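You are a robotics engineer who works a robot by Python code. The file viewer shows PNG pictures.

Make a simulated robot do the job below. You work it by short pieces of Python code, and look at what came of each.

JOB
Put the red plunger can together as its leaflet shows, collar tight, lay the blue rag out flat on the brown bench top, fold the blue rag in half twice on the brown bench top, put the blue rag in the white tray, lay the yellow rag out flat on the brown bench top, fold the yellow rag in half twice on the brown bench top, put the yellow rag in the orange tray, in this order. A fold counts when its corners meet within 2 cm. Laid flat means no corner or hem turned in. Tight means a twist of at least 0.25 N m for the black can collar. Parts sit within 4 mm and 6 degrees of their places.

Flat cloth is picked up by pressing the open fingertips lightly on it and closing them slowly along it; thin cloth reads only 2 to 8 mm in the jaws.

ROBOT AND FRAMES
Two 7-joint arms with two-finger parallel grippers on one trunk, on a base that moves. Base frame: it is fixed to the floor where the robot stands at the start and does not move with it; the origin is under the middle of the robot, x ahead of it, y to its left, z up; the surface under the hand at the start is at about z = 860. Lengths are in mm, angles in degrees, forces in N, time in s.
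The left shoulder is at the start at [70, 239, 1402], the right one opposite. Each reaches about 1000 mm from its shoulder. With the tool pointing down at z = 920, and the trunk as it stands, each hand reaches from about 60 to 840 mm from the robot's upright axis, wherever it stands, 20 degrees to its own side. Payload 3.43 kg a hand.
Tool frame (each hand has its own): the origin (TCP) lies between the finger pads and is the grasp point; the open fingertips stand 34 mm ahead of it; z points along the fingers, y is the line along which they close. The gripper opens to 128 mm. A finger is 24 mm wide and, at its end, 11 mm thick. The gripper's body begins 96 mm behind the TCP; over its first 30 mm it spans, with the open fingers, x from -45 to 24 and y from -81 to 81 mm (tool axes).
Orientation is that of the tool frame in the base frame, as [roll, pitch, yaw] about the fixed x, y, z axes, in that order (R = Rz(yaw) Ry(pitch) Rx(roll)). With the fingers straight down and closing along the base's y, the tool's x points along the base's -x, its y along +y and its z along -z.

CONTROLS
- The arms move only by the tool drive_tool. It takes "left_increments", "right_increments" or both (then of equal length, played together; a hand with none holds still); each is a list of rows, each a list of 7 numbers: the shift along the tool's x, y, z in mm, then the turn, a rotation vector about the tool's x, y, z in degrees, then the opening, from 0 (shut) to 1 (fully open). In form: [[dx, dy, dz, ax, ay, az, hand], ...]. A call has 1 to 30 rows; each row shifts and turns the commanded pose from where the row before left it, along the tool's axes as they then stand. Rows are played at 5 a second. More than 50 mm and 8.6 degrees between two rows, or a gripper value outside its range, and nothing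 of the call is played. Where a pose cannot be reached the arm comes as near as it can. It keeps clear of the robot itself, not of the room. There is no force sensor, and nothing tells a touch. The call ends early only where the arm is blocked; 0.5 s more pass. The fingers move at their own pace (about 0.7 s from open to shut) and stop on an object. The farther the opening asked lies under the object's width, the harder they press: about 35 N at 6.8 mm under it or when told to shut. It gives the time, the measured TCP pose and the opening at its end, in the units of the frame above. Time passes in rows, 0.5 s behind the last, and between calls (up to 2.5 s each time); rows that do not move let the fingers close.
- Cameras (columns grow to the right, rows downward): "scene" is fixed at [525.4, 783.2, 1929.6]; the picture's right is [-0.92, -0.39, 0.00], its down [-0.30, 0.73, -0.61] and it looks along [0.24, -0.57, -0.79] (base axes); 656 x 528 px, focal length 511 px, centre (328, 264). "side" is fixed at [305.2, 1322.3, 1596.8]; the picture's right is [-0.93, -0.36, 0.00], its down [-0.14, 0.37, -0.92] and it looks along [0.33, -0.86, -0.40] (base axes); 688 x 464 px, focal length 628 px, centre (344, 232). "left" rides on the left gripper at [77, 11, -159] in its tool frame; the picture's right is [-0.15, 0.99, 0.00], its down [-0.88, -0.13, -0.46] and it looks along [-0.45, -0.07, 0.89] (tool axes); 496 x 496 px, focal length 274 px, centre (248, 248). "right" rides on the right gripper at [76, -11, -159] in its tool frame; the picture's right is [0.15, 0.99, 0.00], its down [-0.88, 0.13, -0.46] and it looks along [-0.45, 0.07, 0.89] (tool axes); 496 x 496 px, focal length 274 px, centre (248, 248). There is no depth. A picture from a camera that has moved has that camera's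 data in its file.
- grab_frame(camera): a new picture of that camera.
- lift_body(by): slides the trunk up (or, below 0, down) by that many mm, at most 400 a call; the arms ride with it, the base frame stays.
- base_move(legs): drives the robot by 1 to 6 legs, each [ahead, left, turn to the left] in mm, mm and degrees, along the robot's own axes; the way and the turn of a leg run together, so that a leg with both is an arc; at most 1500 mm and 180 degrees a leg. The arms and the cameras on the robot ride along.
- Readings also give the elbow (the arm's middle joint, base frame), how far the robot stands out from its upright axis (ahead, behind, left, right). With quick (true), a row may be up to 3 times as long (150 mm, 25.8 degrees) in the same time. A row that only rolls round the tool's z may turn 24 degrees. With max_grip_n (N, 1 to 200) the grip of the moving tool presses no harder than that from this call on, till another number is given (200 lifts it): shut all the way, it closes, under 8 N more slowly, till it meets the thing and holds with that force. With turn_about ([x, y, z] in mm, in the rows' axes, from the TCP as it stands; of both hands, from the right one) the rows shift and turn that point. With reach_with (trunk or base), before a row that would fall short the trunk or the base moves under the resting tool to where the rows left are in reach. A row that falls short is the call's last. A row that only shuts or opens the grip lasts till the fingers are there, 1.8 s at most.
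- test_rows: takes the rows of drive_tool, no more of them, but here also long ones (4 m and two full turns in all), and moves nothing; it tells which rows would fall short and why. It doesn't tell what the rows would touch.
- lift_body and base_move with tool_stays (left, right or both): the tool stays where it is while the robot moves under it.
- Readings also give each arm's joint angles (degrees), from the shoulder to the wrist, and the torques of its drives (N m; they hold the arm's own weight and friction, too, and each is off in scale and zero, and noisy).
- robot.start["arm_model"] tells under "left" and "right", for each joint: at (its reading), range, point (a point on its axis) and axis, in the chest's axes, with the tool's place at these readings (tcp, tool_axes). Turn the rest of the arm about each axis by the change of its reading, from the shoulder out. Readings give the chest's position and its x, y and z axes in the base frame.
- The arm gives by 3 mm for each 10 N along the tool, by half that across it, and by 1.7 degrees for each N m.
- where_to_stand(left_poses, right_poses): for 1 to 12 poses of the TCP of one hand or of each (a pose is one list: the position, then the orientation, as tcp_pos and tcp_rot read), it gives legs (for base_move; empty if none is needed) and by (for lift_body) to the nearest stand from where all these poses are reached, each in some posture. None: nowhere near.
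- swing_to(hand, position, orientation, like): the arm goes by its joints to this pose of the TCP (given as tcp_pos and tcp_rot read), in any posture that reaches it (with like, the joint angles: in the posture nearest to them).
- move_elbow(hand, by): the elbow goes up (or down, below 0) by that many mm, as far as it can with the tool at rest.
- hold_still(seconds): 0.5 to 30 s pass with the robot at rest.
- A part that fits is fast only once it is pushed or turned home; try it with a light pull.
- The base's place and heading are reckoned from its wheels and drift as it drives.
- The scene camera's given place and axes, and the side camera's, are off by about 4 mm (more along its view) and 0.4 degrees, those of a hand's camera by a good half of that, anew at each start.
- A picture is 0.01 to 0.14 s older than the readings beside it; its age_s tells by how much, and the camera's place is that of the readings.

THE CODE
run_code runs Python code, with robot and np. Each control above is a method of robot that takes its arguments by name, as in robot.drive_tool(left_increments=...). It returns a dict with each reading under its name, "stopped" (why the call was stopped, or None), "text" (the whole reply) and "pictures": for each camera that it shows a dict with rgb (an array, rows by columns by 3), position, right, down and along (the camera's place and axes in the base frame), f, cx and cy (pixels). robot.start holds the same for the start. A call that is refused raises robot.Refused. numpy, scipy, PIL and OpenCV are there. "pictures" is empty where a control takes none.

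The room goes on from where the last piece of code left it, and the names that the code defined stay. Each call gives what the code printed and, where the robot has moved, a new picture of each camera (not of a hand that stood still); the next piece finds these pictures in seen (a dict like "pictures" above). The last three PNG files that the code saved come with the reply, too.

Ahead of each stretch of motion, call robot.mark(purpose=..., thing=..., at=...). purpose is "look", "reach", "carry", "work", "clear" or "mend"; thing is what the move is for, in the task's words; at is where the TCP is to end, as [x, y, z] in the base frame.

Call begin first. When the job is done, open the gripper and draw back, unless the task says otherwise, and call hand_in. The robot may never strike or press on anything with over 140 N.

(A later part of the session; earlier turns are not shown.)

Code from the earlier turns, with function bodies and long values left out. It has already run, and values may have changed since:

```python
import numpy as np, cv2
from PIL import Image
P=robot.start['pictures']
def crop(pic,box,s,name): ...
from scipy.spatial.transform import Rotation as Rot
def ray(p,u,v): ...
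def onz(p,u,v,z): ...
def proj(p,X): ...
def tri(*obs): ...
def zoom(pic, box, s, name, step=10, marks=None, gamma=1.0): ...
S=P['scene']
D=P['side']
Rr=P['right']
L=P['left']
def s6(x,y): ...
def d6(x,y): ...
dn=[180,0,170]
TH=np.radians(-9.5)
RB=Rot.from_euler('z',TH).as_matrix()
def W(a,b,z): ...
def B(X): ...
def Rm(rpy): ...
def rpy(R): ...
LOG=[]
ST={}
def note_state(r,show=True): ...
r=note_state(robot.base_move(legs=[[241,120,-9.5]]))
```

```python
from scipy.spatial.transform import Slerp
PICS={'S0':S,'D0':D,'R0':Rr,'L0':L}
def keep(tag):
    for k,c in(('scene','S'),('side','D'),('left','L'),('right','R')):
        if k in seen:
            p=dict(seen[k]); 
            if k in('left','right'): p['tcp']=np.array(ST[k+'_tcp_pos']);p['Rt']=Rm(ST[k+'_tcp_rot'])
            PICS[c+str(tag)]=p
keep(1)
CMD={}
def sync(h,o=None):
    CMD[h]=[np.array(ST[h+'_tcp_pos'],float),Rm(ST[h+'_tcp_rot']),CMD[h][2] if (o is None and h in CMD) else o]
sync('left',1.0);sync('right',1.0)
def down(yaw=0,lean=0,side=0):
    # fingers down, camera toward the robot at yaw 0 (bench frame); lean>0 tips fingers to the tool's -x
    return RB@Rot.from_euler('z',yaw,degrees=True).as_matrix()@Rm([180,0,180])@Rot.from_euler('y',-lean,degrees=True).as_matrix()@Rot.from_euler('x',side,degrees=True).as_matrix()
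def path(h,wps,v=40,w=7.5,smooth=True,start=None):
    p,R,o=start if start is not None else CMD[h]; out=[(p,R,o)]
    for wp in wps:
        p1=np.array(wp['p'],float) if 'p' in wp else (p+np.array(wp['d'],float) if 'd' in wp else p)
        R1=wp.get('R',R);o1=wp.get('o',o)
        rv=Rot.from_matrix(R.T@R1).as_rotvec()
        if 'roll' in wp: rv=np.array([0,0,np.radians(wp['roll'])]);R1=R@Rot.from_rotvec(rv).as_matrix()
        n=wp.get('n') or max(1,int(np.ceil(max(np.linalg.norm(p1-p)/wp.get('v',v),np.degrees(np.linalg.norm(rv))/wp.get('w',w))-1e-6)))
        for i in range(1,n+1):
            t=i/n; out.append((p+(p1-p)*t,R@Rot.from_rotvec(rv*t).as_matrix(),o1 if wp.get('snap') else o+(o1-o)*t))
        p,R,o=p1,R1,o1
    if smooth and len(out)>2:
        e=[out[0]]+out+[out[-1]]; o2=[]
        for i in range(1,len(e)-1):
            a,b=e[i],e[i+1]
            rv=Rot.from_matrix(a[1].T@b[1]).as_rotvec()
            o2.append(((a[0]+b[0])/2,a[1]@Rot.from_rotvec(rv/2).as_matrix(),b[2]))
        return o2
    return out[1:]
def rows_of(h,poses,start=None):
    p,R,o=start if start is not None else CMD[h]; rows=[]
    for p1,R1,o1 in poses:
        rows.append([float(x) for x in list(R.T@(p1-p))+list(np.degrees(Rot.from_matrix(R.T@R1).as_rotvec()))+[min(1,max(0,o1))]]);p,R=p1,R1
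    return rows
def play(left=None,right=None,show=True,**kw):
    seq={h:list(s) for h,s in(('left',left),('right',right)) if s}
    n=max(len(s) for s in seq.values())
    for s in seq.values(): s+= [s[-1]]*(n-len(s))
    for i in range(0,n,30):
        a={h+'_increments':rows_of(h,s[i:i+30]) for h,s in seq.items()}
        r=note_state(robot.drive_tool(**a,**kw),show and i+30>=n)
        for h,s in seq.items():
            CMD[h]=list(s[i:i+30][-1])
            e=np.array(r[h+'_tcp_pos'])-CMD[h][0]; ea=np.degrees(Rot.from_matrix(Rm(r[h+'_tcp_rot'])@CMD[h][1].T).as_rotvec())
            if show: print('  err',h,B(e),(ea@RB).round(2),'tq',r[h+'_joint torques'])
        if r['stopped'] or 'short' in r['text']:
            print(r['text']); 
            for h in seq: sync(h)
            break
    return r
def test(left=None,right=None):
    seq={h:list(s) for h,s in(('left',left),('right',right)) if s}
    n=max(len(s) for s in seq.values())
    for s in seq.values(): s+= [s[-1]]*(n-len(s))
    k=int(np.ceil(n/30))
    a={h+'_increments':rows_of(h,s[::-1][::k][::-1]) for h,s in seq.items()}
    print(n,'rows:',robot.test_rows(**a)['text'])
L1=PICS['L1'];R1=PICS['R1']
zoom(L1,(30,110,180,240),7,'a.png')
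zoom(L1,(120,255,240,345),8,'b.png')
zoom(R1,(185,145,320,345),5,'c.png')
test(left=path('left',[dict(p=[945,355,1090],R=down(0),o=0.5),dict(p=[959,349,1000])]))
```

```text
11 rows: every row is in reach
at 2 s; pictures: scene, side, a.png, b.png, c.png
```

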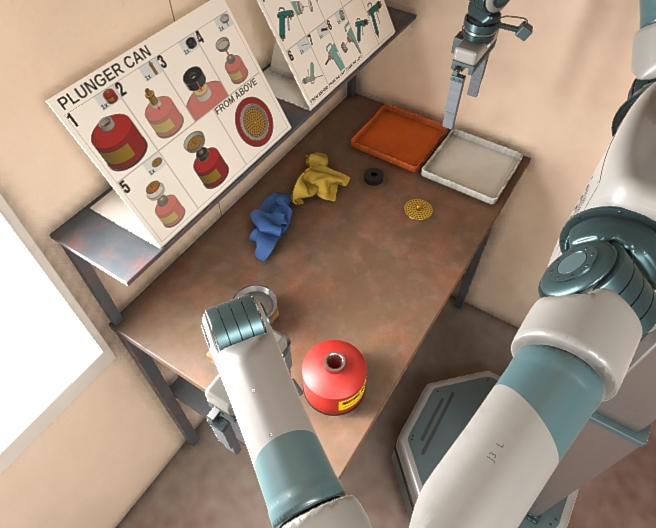

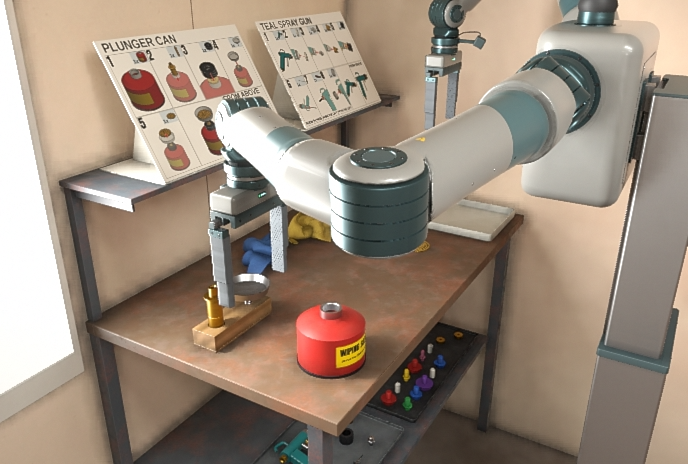

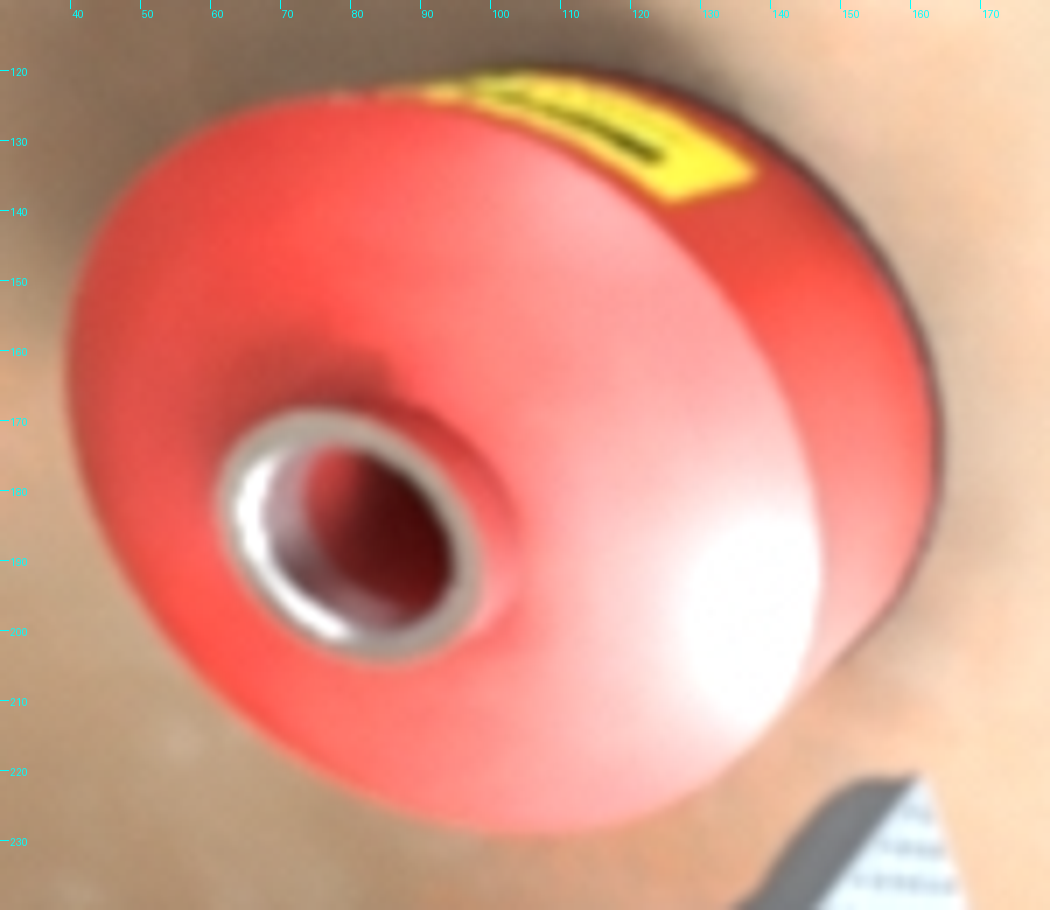

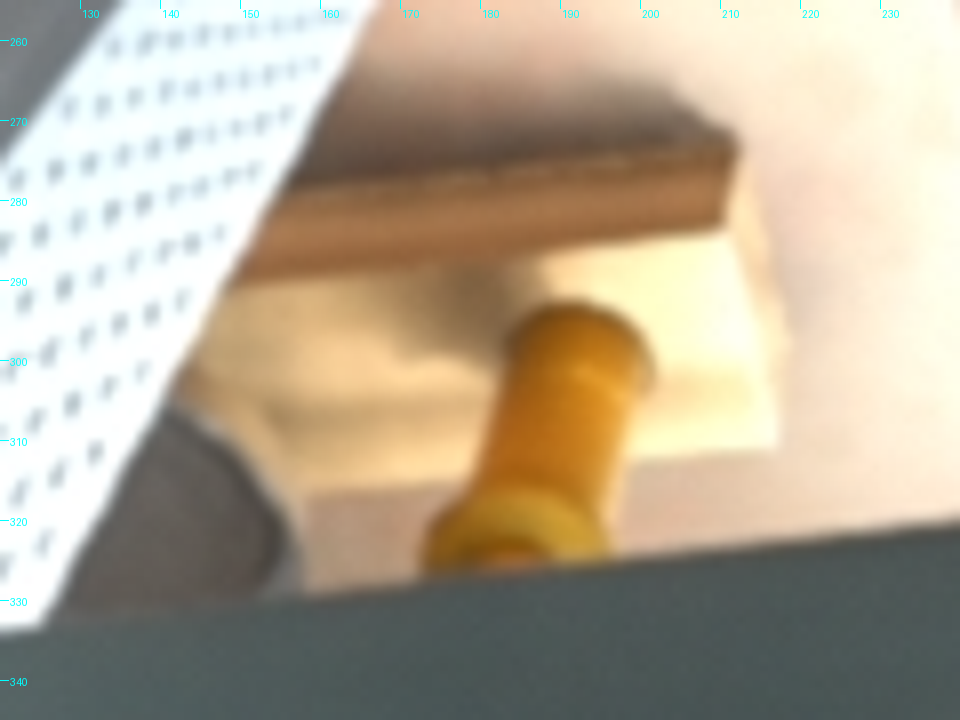

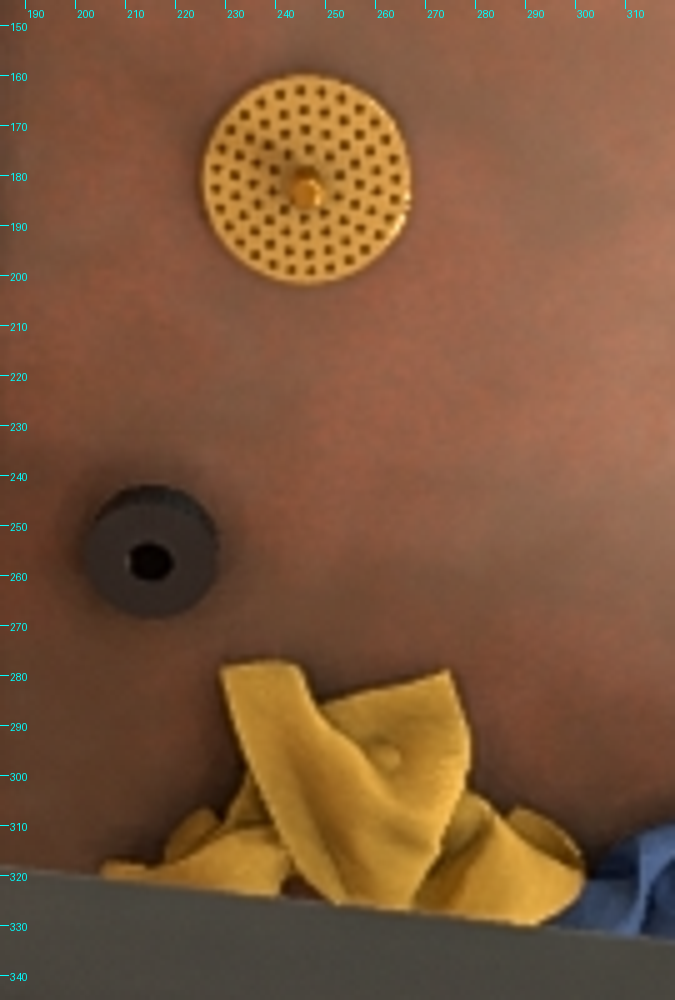

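```python
print(onz(L1,192,301,893),onz(L1,184.5,325,962),onz(L1,80,186.2,975))
print(tri((L1,80,186.2),s6(838,549),d6(906,283)))
print(tri((L1,184.5,325),s6(168,372),d6(201,210)))
print('screen',tri((R1,246.2,180.7),(Rr,244.6,265.5)),onz(R1,246.2,180.7,862),onz(R1,215.2,257.3,882))
robot.mark(purpose='reach',thing='brass pump of the plunger can',at=[958,350,1000])
r=play(left=path('left',[dict(p=[930,372,1110],R=down(0),o=0.55),dict(p=[955,352,1065],o=0.45,v=30)]))
```

```text
[957.31926772 350.22278466 893.        ] [952.91382601 352.32597121 962.        ] [699.93553408 330.61433911 975.        ]
(array([703.3, 330. , 974. ]), [3.3, 3.3, 6.0])
(array([958.9, 349.3, 957.9]), [2.2, 3.2, 5.1])
screen (array([ 673.9, -255. ,  879.9]), [1.3, 1.3]) [ 678.4619792  -256.46552841  862.        ] [ 839.8672362  -328.53558495  882.        ]
t 5.1 stopped None
  left [957.5, 353.4, 1063.5] bench [ 886.   506.6 1063.5] [179.9, -0.2, 170.4] gap 58.1 q [63.0, 46.4, -61.0, 86.2, -109.0, 97.2, -145.9] elb [ 587.  671. 1272.]
  right [630.2, -250.9, 1247.3] bench [ 663.  -143.4 1247.3] [-179.9, -0.1, 170.4] gap 128.0 q [-30.3, 140.0, 25.9, 132.8, 115.4, -52.8, 58.9] elb [ 489. -364. 1677.]
  err left [ 2.2  1.8 -1.5] [ 0.1  0.2 -0.1] tq [16.54, 9.71, 13.6, 3.72, 0.08, -0.06, -0.08]
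at 5 s; pictures: scene, right, left, side
```

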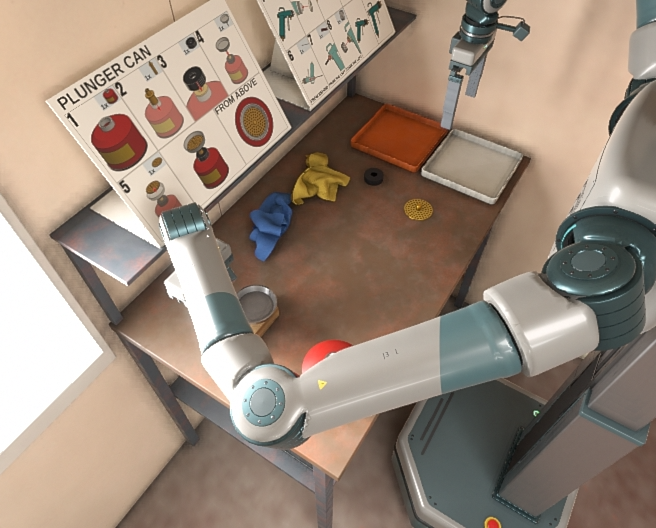

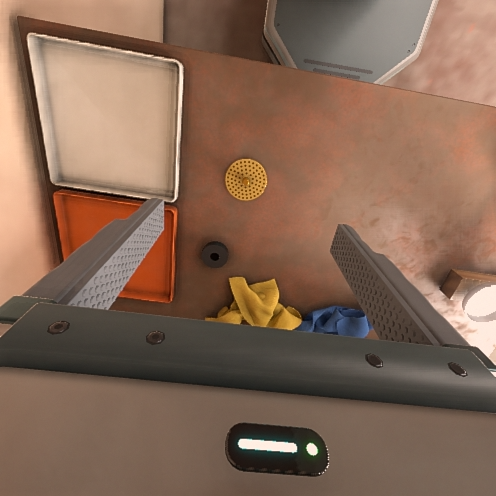

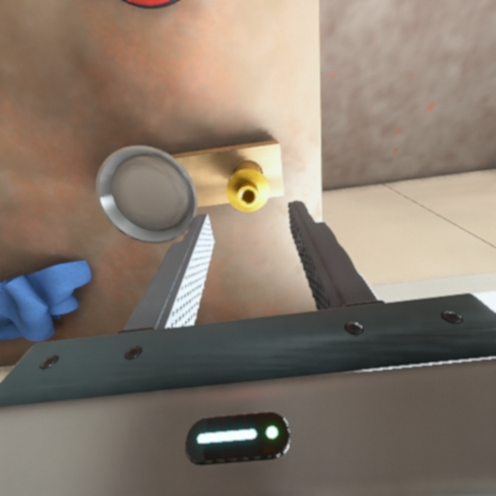

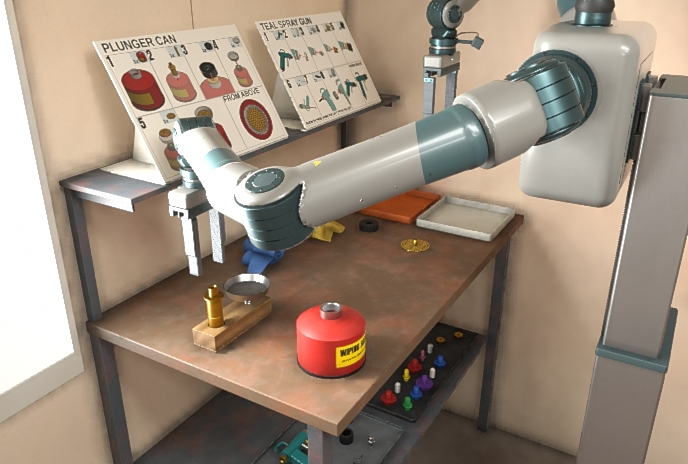

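```python
keep(2);L2=PICS['L2']
def toolpt(p,x): return p['tcp']+p['Rt']@np.array(x,float)
g=58.1/2
mk=[proj(L2,toolpt(L2,[x,y,34])) for x in(-12,12) for y in(-g,g)]
print(mk)
print(L2['Rt'].T@(L2['position']-L2['tcp']),L1['Rt'].T@(L1['position']-L1['tcp']))
zoom(L2,(190,135,320,250),8,'a.png',marks=mk)
zoom(L2,(90,135,210,250),8,'b.png')
zoom(PICS['D2'],(170,230,290,355),8,'c.png',marks=[proj(PICS['D2'],toolpt(L2,[x,y,34])) for x in(-12,12) for y in(-g,g)])
```

```text
[array([210.23247424, 240.06340523]), array([284.40596237, 229.94107329]), array([203.43841722, 211.16818371]), array([281.4918584 , 199.92872554])]
[  74.55358096   13.82815262 -159.61684047] [  75.7241822    11.27555897 -160.        ]
at 5 s; pictures: a.png, b.png, c.png
```

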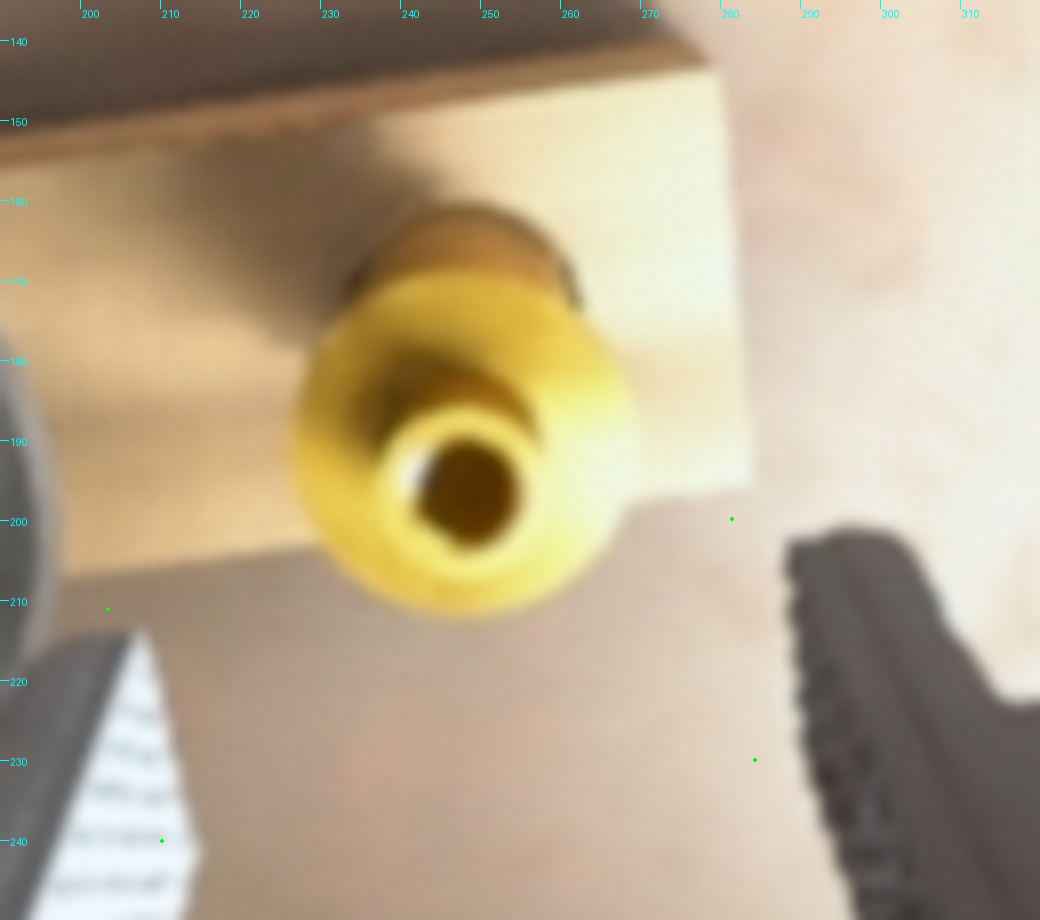

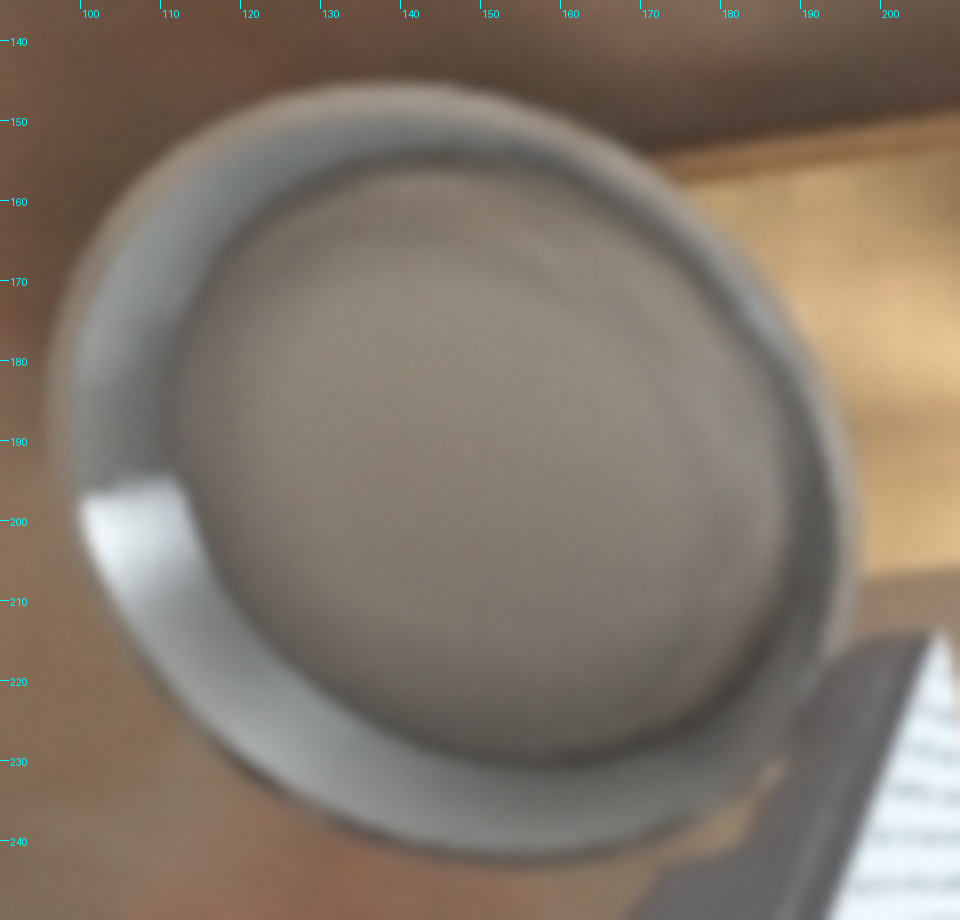

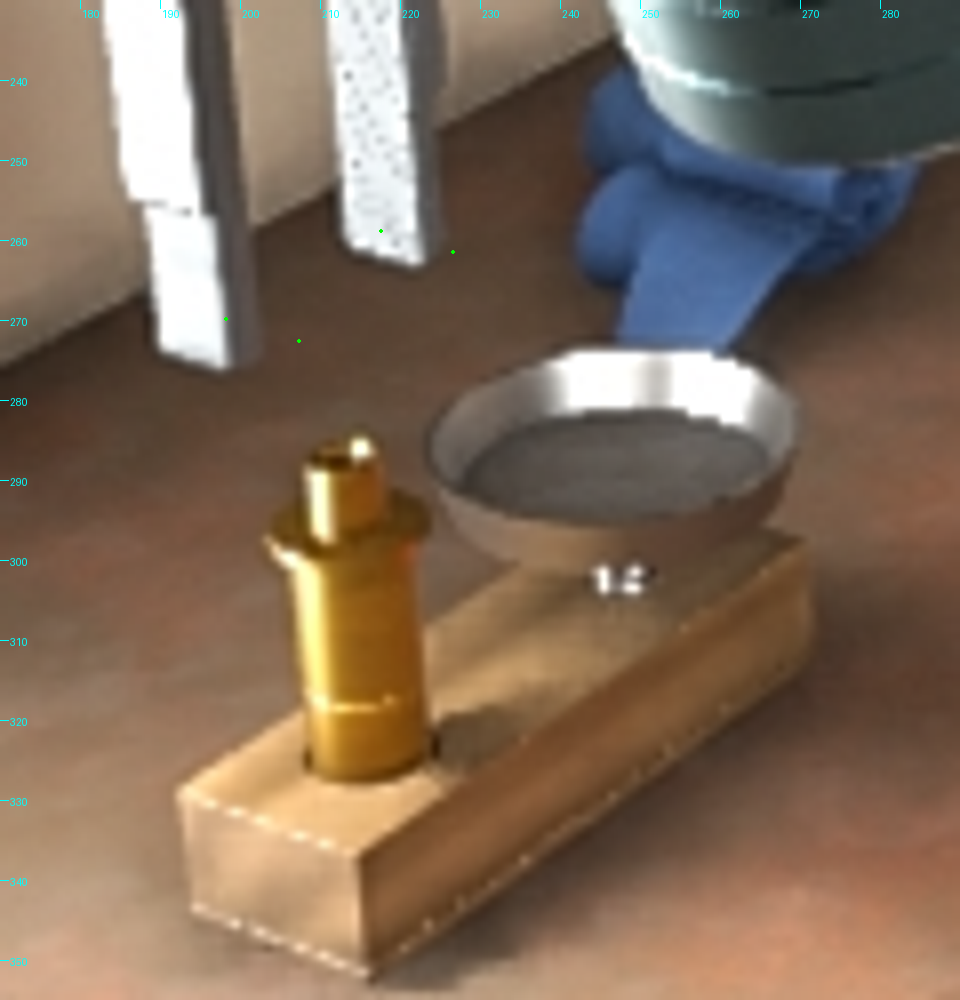

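```python
def camR(p): 
    M=np.stack([p['right'],p['down'],p['along']],1); U,_,Vt=np.linalg.svd(M); return U@Vt
for h in('left','right'):
    r=robot.grab_frame(camera=h); print(r['text'])
    p=r['pictures'][h]
    if h+'_tcp_pos' in r:
        Rt=Rm(r[h+'_tcp_rot']); print(Rt.T@(p['position']-np.array(r[h+'_tcp_pos'])),(Rt.T@camR(p)).round(4))
    print(p['position'],seen[h]['position'])
for r in LOG:
    for h in('left','right'):
        if h in r['pictures']:
            p=r['pictures'][h];Rt=Rm(r[h+'_tcp_rot']); print(h,Rt.T@(p['position']-np.array(r[h+'_tcp_pos'])),(Rt.T@camR(p)).round(4).tolist())
print(LOG[-1]['text'])
```

```text
taken
[ 886.8  379.1 1223.4] [ 886.8  379.1 1223.4]
taken
[ 552.7 -249.1 1407.2] [ 552.7 -249.1 1407.2]
left [  73.26140238   11.12739222 -160.77237967] [[-0.1464, -0.8797, -0.4525], [0.9892, -0.1298, -0.0677], [0.0008, -0.4575, 0.8892]]
right [  75.75944234  -10.67947498 -160.11813049] [[0.1469, -0.8795, -0.4528], [0.9892, 0.1301, 0.068], [-0.0009, -0.4578, 0.889]]
clock: 5.1
left_tcp_pos: [957.5, 353.4, 1063.5]
left_tcp_rot: [179.9, -0.2, 170.4]
left_finger_gap: 58.1
left_joint angles: [63.0, 46.4, -61.0, 86.2, -109.0, 97.2, -145.9]
left_joint torques: [16.54, 9.71, 13.6, 3.72, 0.08, -0.06, -0.08]
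left_elbow: [690.0, 564.7, 1272.4]
right_tcp_pos: [630.2, -250.9, 1247.3]
right_tcp_rot: [-179.9, -0.1, 170.4]
right_finger_gap: 128.0
right_joint angles: [-30.3, 140.0, 25.9, 132.8, 115.4, -52.8, 58.9]
right_joint torques: [17.37, 12.87, 5.96, -3.08, -0.05, 0.16, 0.03]
right_elbow: [422.2, -439.4, 1676.8]
left joints allow a turn about the tool's z of: [20.0, -330.0]
trunk travel left (down, up): [-882.0, 58.0]
robot x, y, heading: [247.0, 100.9, -10.0]
stands out: [713.0, 299.0, 615.0, 586.0]
chest position: [251.9, 100.9, 1401.4]
chest axes: [[0.9855, -0.1698, -0.0038], [0.1698, 0.9855, -0.0002], [0.0038, -0.0004, 1.0]]
at 5 s; pictures: none, as the robot has not moved
```

```python
def sheet(items,name,cols=3):
    ims=[zoom(PICS[k],b,s,None) for k,b,s in items]
    w=max(i.width for i in ims);h=max(i.height for i in ims);rows=(len(ims)+cols-1)//cols
    o=Image.new('RGB',(w*cols,h*rows))
    for i,im in enumerate(ims):
        o.paste(im,((i%cols)*w,(i//cols)*h))
    o.save(name)
def cb(u,v,r=25): return (u-r,v-r,u+r,v+r)
sheet([('L1',cb(160,235),8),('L1',cb(345,210),8),('L1',cb(205,75),8),('R2',cb(160,215),8),('R2',cb(340,240),8),('R2',cb(25,25),8)],'a.png')
sheet([('D1',cb(225,295),8),('D1',cb(280,260),8),('D1',cb(335,420),8),('S2',cb(450,115),8),('S2',cb(478,85),8),('S2',cb(335,470),8)],'b.png')
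sheet([('D0',cb(515,115),8),('D0',cb(450,325),8),('D0',cb(515,220),8),('S0',cb(550,125),8),('S0',cb(520,160),8),('R0',cb(75,125),8)],'c.png')
```

```text
at 5 s; pictures: a.png, b.png, c.png
```

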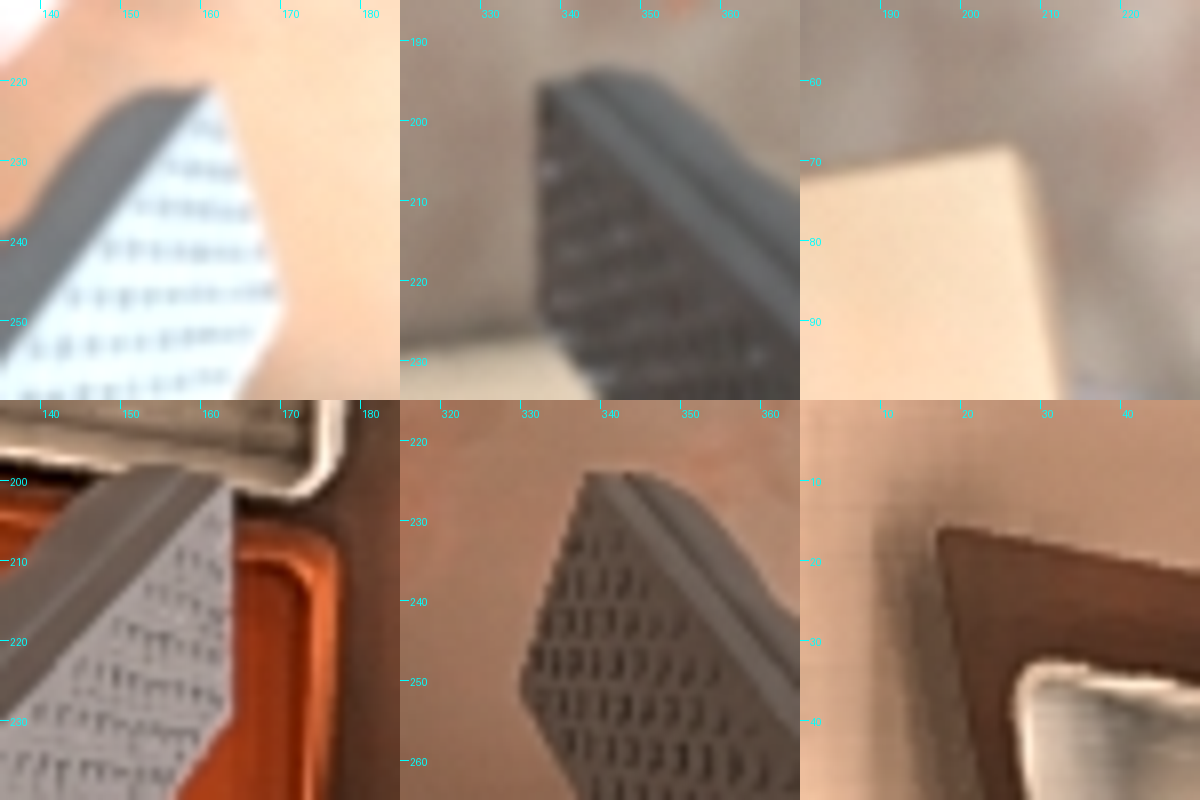

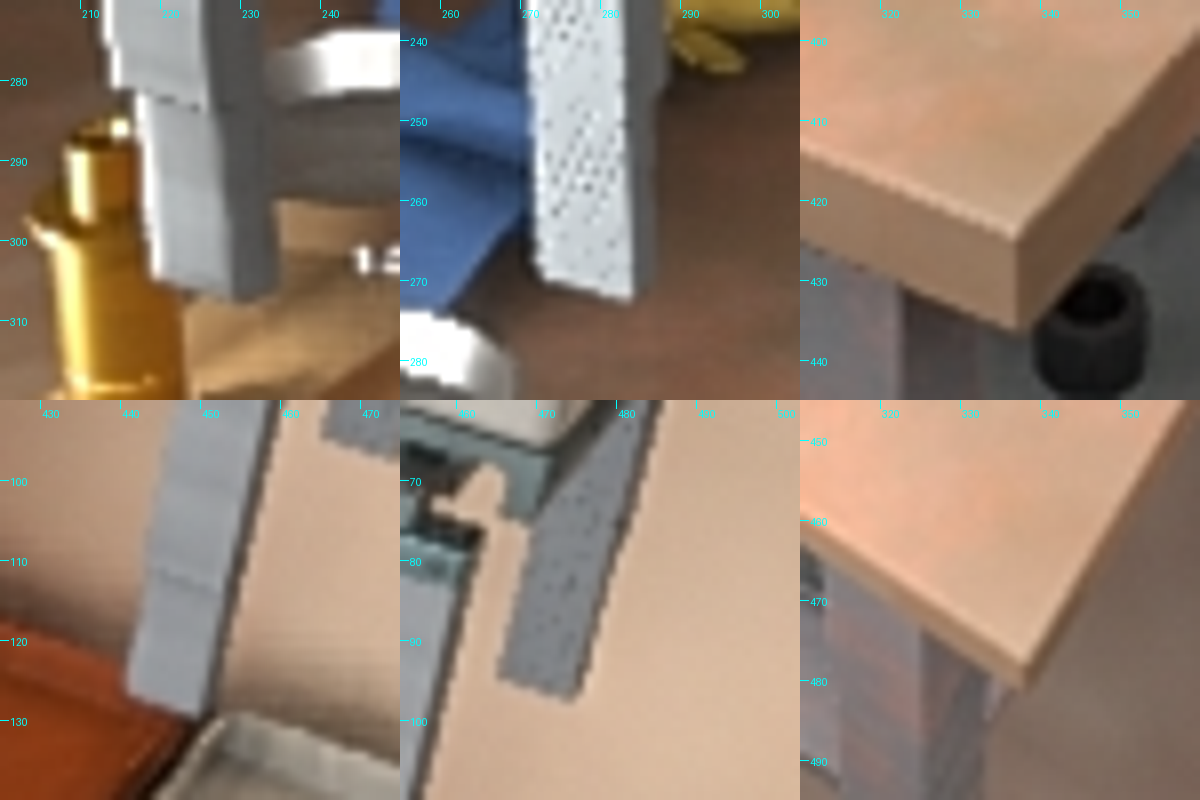

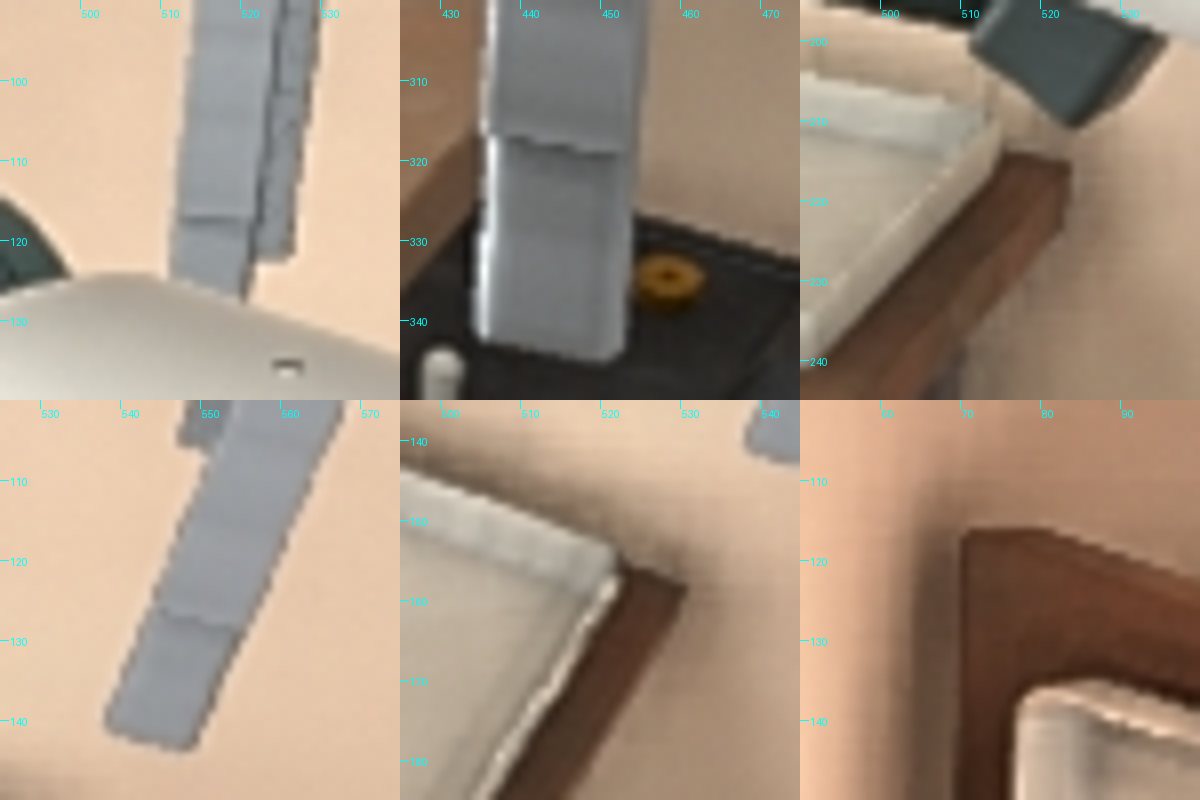

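```python
from scipy.optimize import least_squares
MNT={'left':(np.array([77,11,-159.]),None),'right':(np.array([76,-11,-159.]),None)}
def orth(M): U,_,Vt=np.linalg.svd(np.array(M)); return U@Vt
MNT['left']=(np.array([76.6,11,-159.]),orth([[-0.1464,-0.8797,-0.4525],[0.9892,-0.1298,-0.0677],[0.0008,-0.4575,0.8892]]))
MNT['right']=(np.array([76.2,-11,-159.]),orth([[0.1469,-0.8795,-0.4528],[0.9892,0.1301,0.068],[-0.0009,-0.4578,0.889]]))
CAMOF={'S':'scene','D':'side','L':'left','R':'right'}
def hand_prior(k):
    p=PICS[k];h=CAMOF[k[0]];t,M=MNT[h]
    Rc=camR(p)@M.T; pc=np.array(p['position'])-Rc@t
    if p.get('noread'): return pc,Rc
    return (pc+p['tcp'])/2,orth(Rc+p['Rt'])
OBS=[];LM={};CAL={c:np.zeros(6) for c in CAMOF.values()};HS={};LPRI={}
def ex(v): return Rot.from_rotvec(np.radians(v)).as_matrix()
def hand_pose(k,hs=None):
    hs=HS if hs is None else hs
    if 'hp' not in PICS[k]: PICS[k]['hp']=hand_prior(k)
    p,R=PICS[k]['hp']; d=hs.get(k,np.zeros(6)); return p+d[:3],ex(d[3:])@R
def cam(k,cal=None,hs=None):
    cal=CAL if cal is None else cal
    c=CAMOF[k[0]];p=PICS[k];d=cal[c]
    if c in MNT:
        hp,hR=hand_pose(k,hs);t,M=MNT[c];pos=hp+hR@(t+d[:3]);R=hR@M@ex(d[3:])
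    else:
        R0=camR(p);pos=np.array(p['position'])+R0@d[:3];R=R0@ex(d[3:])
    return dict(position=pos,right=R[:,0],down=R[:,1],along=R[:,2],f=p['f'],cx=p['cx'],cy=p['cy'],rgb=p['rgb'])
def solve(show=True):
    hk=sorted({o[1] for o in OBS if o[1][0] in 'LR'}|{o[2][0] for o in OBS if o[0]=='tool'})
    ln=list(LM);cn=list(CAL)
    x0=np.concatenate([CAL[c] for c in cn]+[HS.get(k,np.zeros(6)) for k in hk]+[LM[n] for n in ln])
    def un(x):
        cal={c:x[6*i:6*i+6] for i,c in enumerate(cn)};j=6*len(cn)
        hs={k:x[j+6*i:j+6*i+6] for i,k in enumerate(hk)};j+=6*len(hk);lm={}
        for n in ln: lm[n]=x[j:j+len(LM[n])];j+=len(LM[n])
        return cal,hs,lm
    def res(x,det=False):
        cal,hs,lm=un(x);out=[];cc={};D_=[]
        for kind,k,what,uv,sg in OBS:
            if k not in cc: cc[k]=cam(k,cal,hs)
            c=cc[k]
            if kind=='pt': e=proj(c,lm[what][:3])-uv
            elif kind=='tool':
                hp,hR=hand_pose(what[0],hs);e=proj(c,hp+hR@np.array(what[1],float))-uv
            else:
                C=lm[what];uv_=np.array(uv,float)
                d=c['along']+np.outer((uv_[:,0]-c['cx'])/c['f'],c['right'])+np.outer((uv_[:,1]-c['cy'])/c['f'],c['down'])
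                s=(C[2]-c['position'][2])/d[:,2];X=c['position']+d*s[:,None]
                e=(np.linalg.norm(X[:,:2]-C[:2],axis=1)-C[3])*c['f']/s
            out.append(e/sg);D_.append((k,what,e))
        for c in cn: out.append(cal[c]/(np.array([1.8,1.8,2.5,.18,.18,.18]) if c in MNT else np.array([6,6,8,.45,.45,.45])))
        for k in hk: out.append(hs[k]/np.array([1,1,1,.1,.1,.1]))
        for f in LPRI.values(): out.append(np.atleast_1d(f(lm)))
        return D_ if det else np.concatenate(out)
    s=least_squares(res,x0,method='lm');cal,hs,lm=un(s.x);CAL.update(cal);HS.update(hs);LM.update(lm)
    sd=un(np.sqrt(np.diag(np.linalg.pinv(s.jac.T@s.jac))))
    if show:
        for c in cn: print(c,cal[c].round(2))
        print({k:v[:3].round(1).tolist() for k,v in hs.items()})
        for n in ln: print(n,lm[n].round(1),'+-',sd[2][n].round(1))
        print('big:',[(k,w,e.round(1).tolist()) for k,w,e in res(s.x,True) if np.abs(e).max()>1.1])
def pt(k,n,u,v,sg=0.6): OBS.append(('pt',k,n,np.array([u,v],float),sg))
def tl(k,hk,x,u,v,sg=0.6): OBS.append(('tool',k,(hk,x),np.array([u,v],float),sg))
def circ(k,n,pts,box=(0,0),s=1,sg=0.5): OBS.append(('circ',k,n,np.array(pts,float)/s+np.array(box[:2]),sg))
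PICS['L1']['noread']=True
for x,uv in [((12,-64.1,34),(161.5,220.5)),((-12,-64.1,34),(170.5,248)),((12,64.1,34),(337,195.3)),((-12,64.1,34),(337,224))]: tl('L1','L1',x,*uv)
for x,uv in [((12,-29.05,34),(207.5,213.7)),((-12,-29.05,34),(215,241.5)),((12,29.05,34),(288.2,202.6))]: tl('L2','L2',x,*uv)
for x,uv in [((12,-64,34),(164,199.5)),((-12,-64,34),(164,229.5)),((12,64,34),(338.3,224)),((-12,64,34),(330,252.5))]: tl('R2','R2',x,*uv)
for x,uv in [((-12,-64.1,34),(272.3,270.2)),((12,-64.1,34),(284.2,272.7)),((0,75,34),(224.5,306.4))]: tl('D1','L1',x,*uv)
for x,uv in [((-12,-29,34),(213.1,261.5)),((12,-29,34),(222.5,263.4)),((0,40,34),(194.2,275.1))]: tl('D2','L2',x,*uv)
for x,uv in [((-12,-64,34),(465,94.5)),((12,-64,34),(474.8,97.7)),((0,75,34),(445.5,128.5))]: tl('S2','R2',x,*uv)
LM.update(FL=np.array([620,513,860.]),FR=np.array([433,-603,860.]),neck=np.array([703,330,975,21.]),flange=np.array([957,350,962,21.]),spig=np.array([957,350,982,10.]),
  pan=np.array([940,245,937,50.]),b1=np.array([932,397,893.]),b2=np.array([995,386,893.]),screen=np.array([678,-256,862,40.]),collar=np.array([840,-328,882,27.]))
pt('L1','FL',206.5,68);pt('D0','FL',337,424.7);pt('S0','FL',338.2,477.2)
pt('R2','FR',16.8,15.7);pt('D0','FR',523.7,215);pt('S0','FR',531,158.2)
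pt('S0','neck',*s6(838,549)[1:]);pt('D0','neck',*d6(906,283)[1:])
circ('L1','neck',[(218,510),(325,405),(482,560),(380,662),(265,612),(435,455),(243,437),(455,630)],(30,110),7)
pt('S0','flange',*s6(168,372)[1:]);pt('D0','flange',170+349/8,230+521/8)
circ('L2','flange',[(291,445),(466,268),(466,618),(342,322),(345,568),(588,566),(590,322)],(190,135),8)
pt('S0','spig',*s6(159,346)[1:]);pt('D0','spig',170+343/8,230+458/8)
circ('L2','spig',[(378,492),(465,405),(465,579),(404,432),(527,430),(403,553)],(190,135),8)
pt('S0','pan',*s6(358,203)[1:]);pt('D0','pan',170+612/8,230+436/8)
circ('L2','pan',[(46,390),(390,80),(858,530),(520,868),(130,185),(700,190),(200,745),(730,805)],(90,135),8)
pt('S0','b1',*s6(196,590)[1:]);pt('D0','b1',170+360/8,230+852/8);pt('L2','b1',190+718/8,135+68/8);pt('L1','b1',120+727/8,255+231/8)
pt('S0','b2',*s6(66,508)[1:]);pt('D0','b2',170+177/8,230+793/8);pt('L2','b2',190+752/8,135+486/8);pt('L1','b2',120+778/8,255+446/8)
pt('S0','screen',235+734/4,90+478/4);pt('D0','screen',230+741/4,170+302/4)
circ('R1','screen',[(202,178),(306,74),(411,181),(306,284),(232,105),(380,105),(233,254),(380,254)],(185,145),5)
pt('S0','collar',235+555/4,90+337/4);pt('D0','collar',230+556/4,170+211/4);pt('R1','collar',185+151/5,145+562/5)
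circ('R1','collar',[(85,560),(217,560),(152,619),(152,499)],(185,145),5,sg=0.8)
PICS['R1']['noread']=True
LPRI['flat']=lambda l:[(l['FL'][2]-l['FR'][2])/1.,(l['screen'][2]-l['FR'][2]-2)/1.,(l['b1'][2]-l['b2'][2])/.5]
LPRI['pump']=lambda l:(l['spig'][:2]-l['flange'][:2])/.4
solve()
print(hand_pose('L2')[0],CMD['left'][0])
```

```text
scene [-0.75 -0.39  1.41 -0.26  0.04  0.42]
side [-1.8  -3.83 -2.65 -0.03  0.45  0.12]
left [-0.58 -0.97  2.86  0.01 -0.01  0.09]
right [ 2.24 -2.51  4.2  -0.01 -0.1  -0.04]
{'L1': [0.1, -0.1, -0.3], 'L2': [-0.7, 0.1, -0.1], 'R1': [0.5, -0.1, 0.3], 'R2': [0.0, 0.1, 0.0]}
FL [620.2 511.2 856.9] +- [1.1 1.1 1.9]
FR [ 414.4 -610.3  856.8] +- [1.8 2.8 2. ]
neck [700.3 334.3 979.   21.9] +- [0.9 1.8 2.4 0.3]
flange [950.3 356.1 968.7  20.4] +- [1.  0.9 1.7 0.2]
spig [950.3 356.1 986.9   9.6] +- [1.  0.9 1.6 0.2]
pan [931.1 253.  944.7  52. ] +- [1.1 1.5 2.3 0.5]
b1 [927.9 399.9 898.7] +- [1.1 1.  1.6]
b2 [987.3 389.5 898.7] +- [1.3 1.1 1.6]
screen [ 678.3 -259.7  858.8   41.6] +- [1.3 1.5 2.  0.4]
collar [ 839.7 -332.2  876.1   29.7] +- [1.7 2.  2.4 0.9]
big: [('L1', ('L1', (-12, 64.1, 34)), [-0.1, 1.8])]
[ 957.80719402  354.71879256 1063.59594973] [ 955.  352. 1065.]
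at 5 s; pictures: none, as the robot has not moved
```

```python
def resync(h,k):
    p,R=hand_pose(k); CMD[h][0]=p.copy(); CMD[h][1]=orth(R+CMD[h][1])
print(rpy(hand_pose('L2')[1]))
resync('left','L2')
robot.mark(purpose='reach',thing='brass pump of the plunger can',at=[950,356,1005])
r=play(left=path('left',[dict(p=[950.3,356.1,1035],R=down(0),o=0.33,v=18),dict(p=[950.3,356.1,1005],v=15)]))
```

```text
[179.9  -0.3 170.4]
t 6.8 stopped None
  left [949.0, 354.4, 1005.6] bench [ 877.5  506.2 1005.6] [-179.9, 0.2, 170.7] gap 41.8 q [58.4, 46.3, -62.5, 85.2, -111.6, 91.3, -146.0] elb [ 577.  667. 1246.]
  right [629.9, -250.8, 1247.5] bench [ 662.7 -143.4 1247.5] [-179.9, 0.0, 170.4] gap 128.0 q [-30.2, 140.0, 25.9, 132.8, 115.4, -52.8, 58.9] elb [ 489. -364. 1677.]
  err left [-1.  -1.9  0.6] [-0.1 -0.2  0.2] tq [16.78, 9.41, 12.61, 3.89, 0.11, -0.11, -0.13]
at 7 s; pictures: scene, left, side
```

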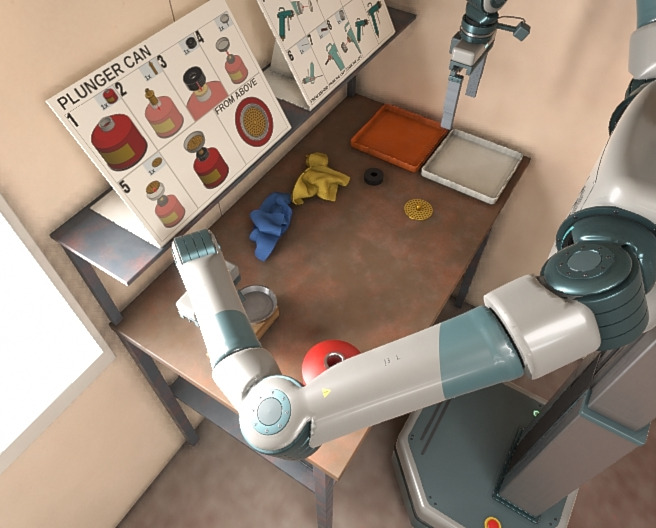

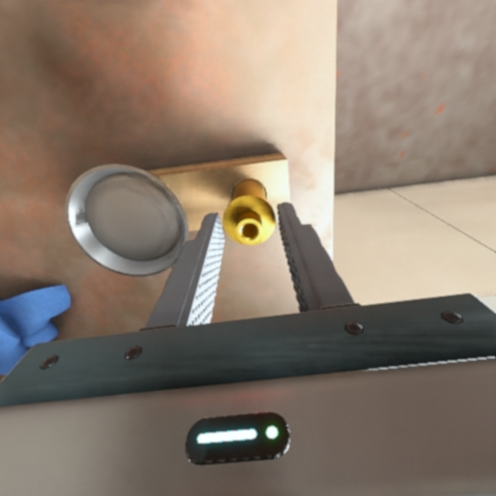

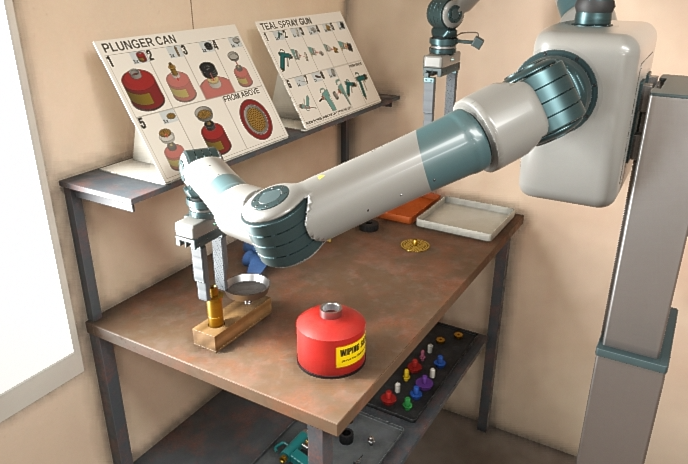

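```python
keep(3)
def ring(C,r=None,n=24):
    r=C[3] if r is None else r
    a=np.linspace(0,2*np.pi,n,endpoint=False); return np.stack([C[0]+r*np.cos(a),C[1]+r*np.sin(a),C[2]+0*a],1)
def tips(k,g):
    p,R=hand_pose(k); return np.array([p+R@np.array([x,y,34]) for x in(-12,12) for y in(-g/2,g/2)])
print(hand_pose('L3')[0],rpy(hand_pose('L3')[1]),CMD['left'][0])
g=ST['left_finger_gap']
X=np.vstack([ring(LM['flange']),ring(LM['spig']),tips('L3',g)])
zoom(PICS['L3'],(200,175,305,280),9,'a.png',marks=proj(cam('L3'),X))
zoom(PICS['D3'],(180,255,250,335),10,'b.png',marks=proj(cam('D3'),X))
```

```text
[ 949.60641606  355.13731331 1005.90604933] [-1.799e+02  1.000e-01  1.707e+02] [ 950.3  356.1 1005. ]
at 7 s; pictures: a.png, b.png
```

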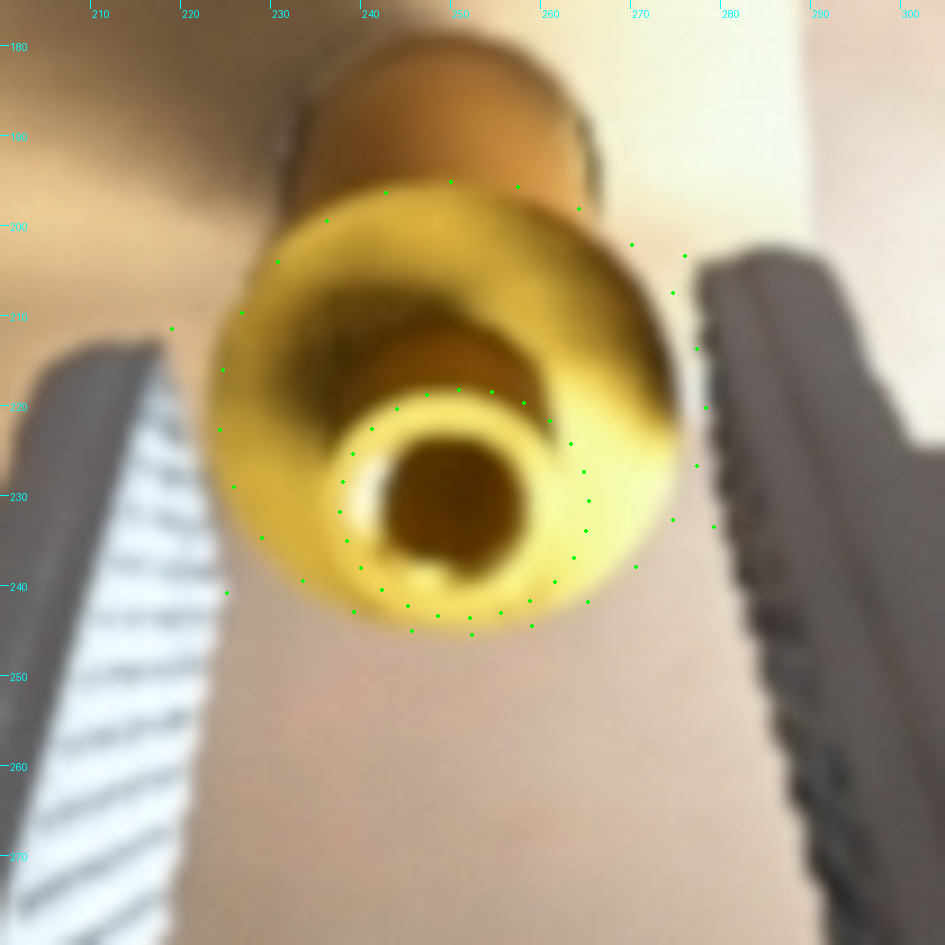

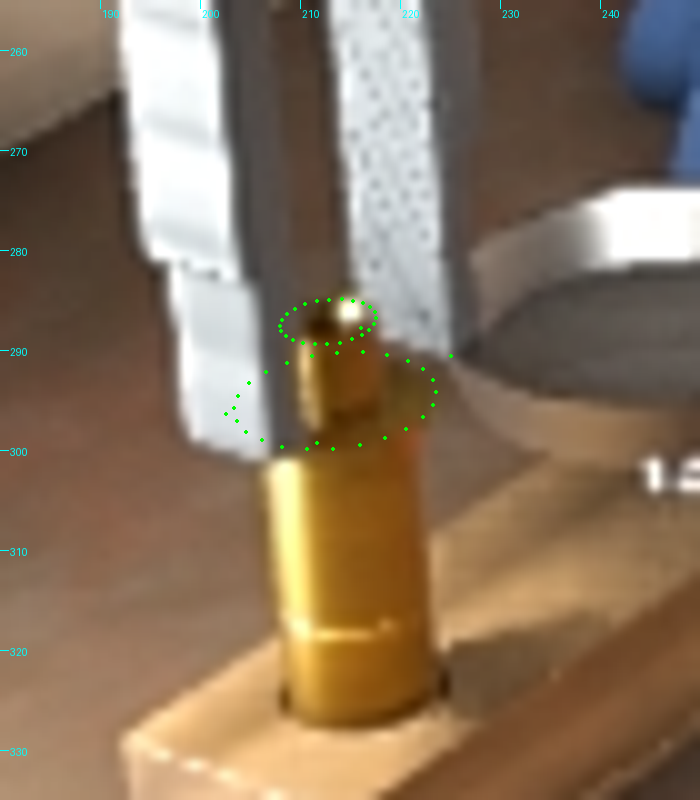

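```python
r=play(left=path('left',[dict(o=0.0,n=1)]))
print(ST['left_finger_gap'])
robot.mark(purpose='carry',thing='brass pump into the can neck',at=[700,334,1015])
r=play(left=path('left',[dict(d=[0,0,55],v=20),dict(p=[900,351,1135],v=40),dict(p=[740,338,1145],v=40)]))
keep(4)
```

```text
t 8.1 stopped None
  left [950.9, 353.8, 1007.0] bench [ 879.5  505.9 1007. ] [-179.9, -0.1, 170.7] gap 18.4 q [58.5, 46.1, -62.5, 85.1, -111.5, 91.5, -146.1] elb [ 580.  668. 1248.]
  right [630.2, -250.8, 1247.4] bench [ 663.  -143.3 1247.4] [-179.9, 0.0, 170.4] gap 128.0 q [-30.2, 140.0, 25.9, 132.8, 115.4, -52.8, 58.9] elb [ 490. -364. 1679.]
  err left [ 1.  -2.2  2. ] [-0.1  0.1  0.2] tq [16.87, 11.02, 13.66, 4.34, -0.02, -0.02, -0.07]
18.4
t 11.6 stopped None
  left [740.0, 335.4, 1145.9] bench [ 674.5  452.9 1145.9] [-179.9, -0.1, 170.7] gap 0.1 q [63.0, 61.5, -59.6, 131.8, -95.4, 102.8, -113.3] elb [ 510.  745. 1313.]
  right [630.1, -250.8, 1247.4] bench [ 662.9 -143.4 1247.4] [-179.9, 0.0, 170.4] gap 128.0 q [-30.3, 140.0, 26.0, 132.6, 115.4, -52.9, 58.8] elb [ 489. -363. 1675.]
  err left [ 0.4 -2.6  0.9] [-0.1  0.1  0.2] tq [11.14, 9.08, 11.29, 1.59, -0.03, -0.25, -0.2]
at 12 s; pictures: scene, left, side
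```

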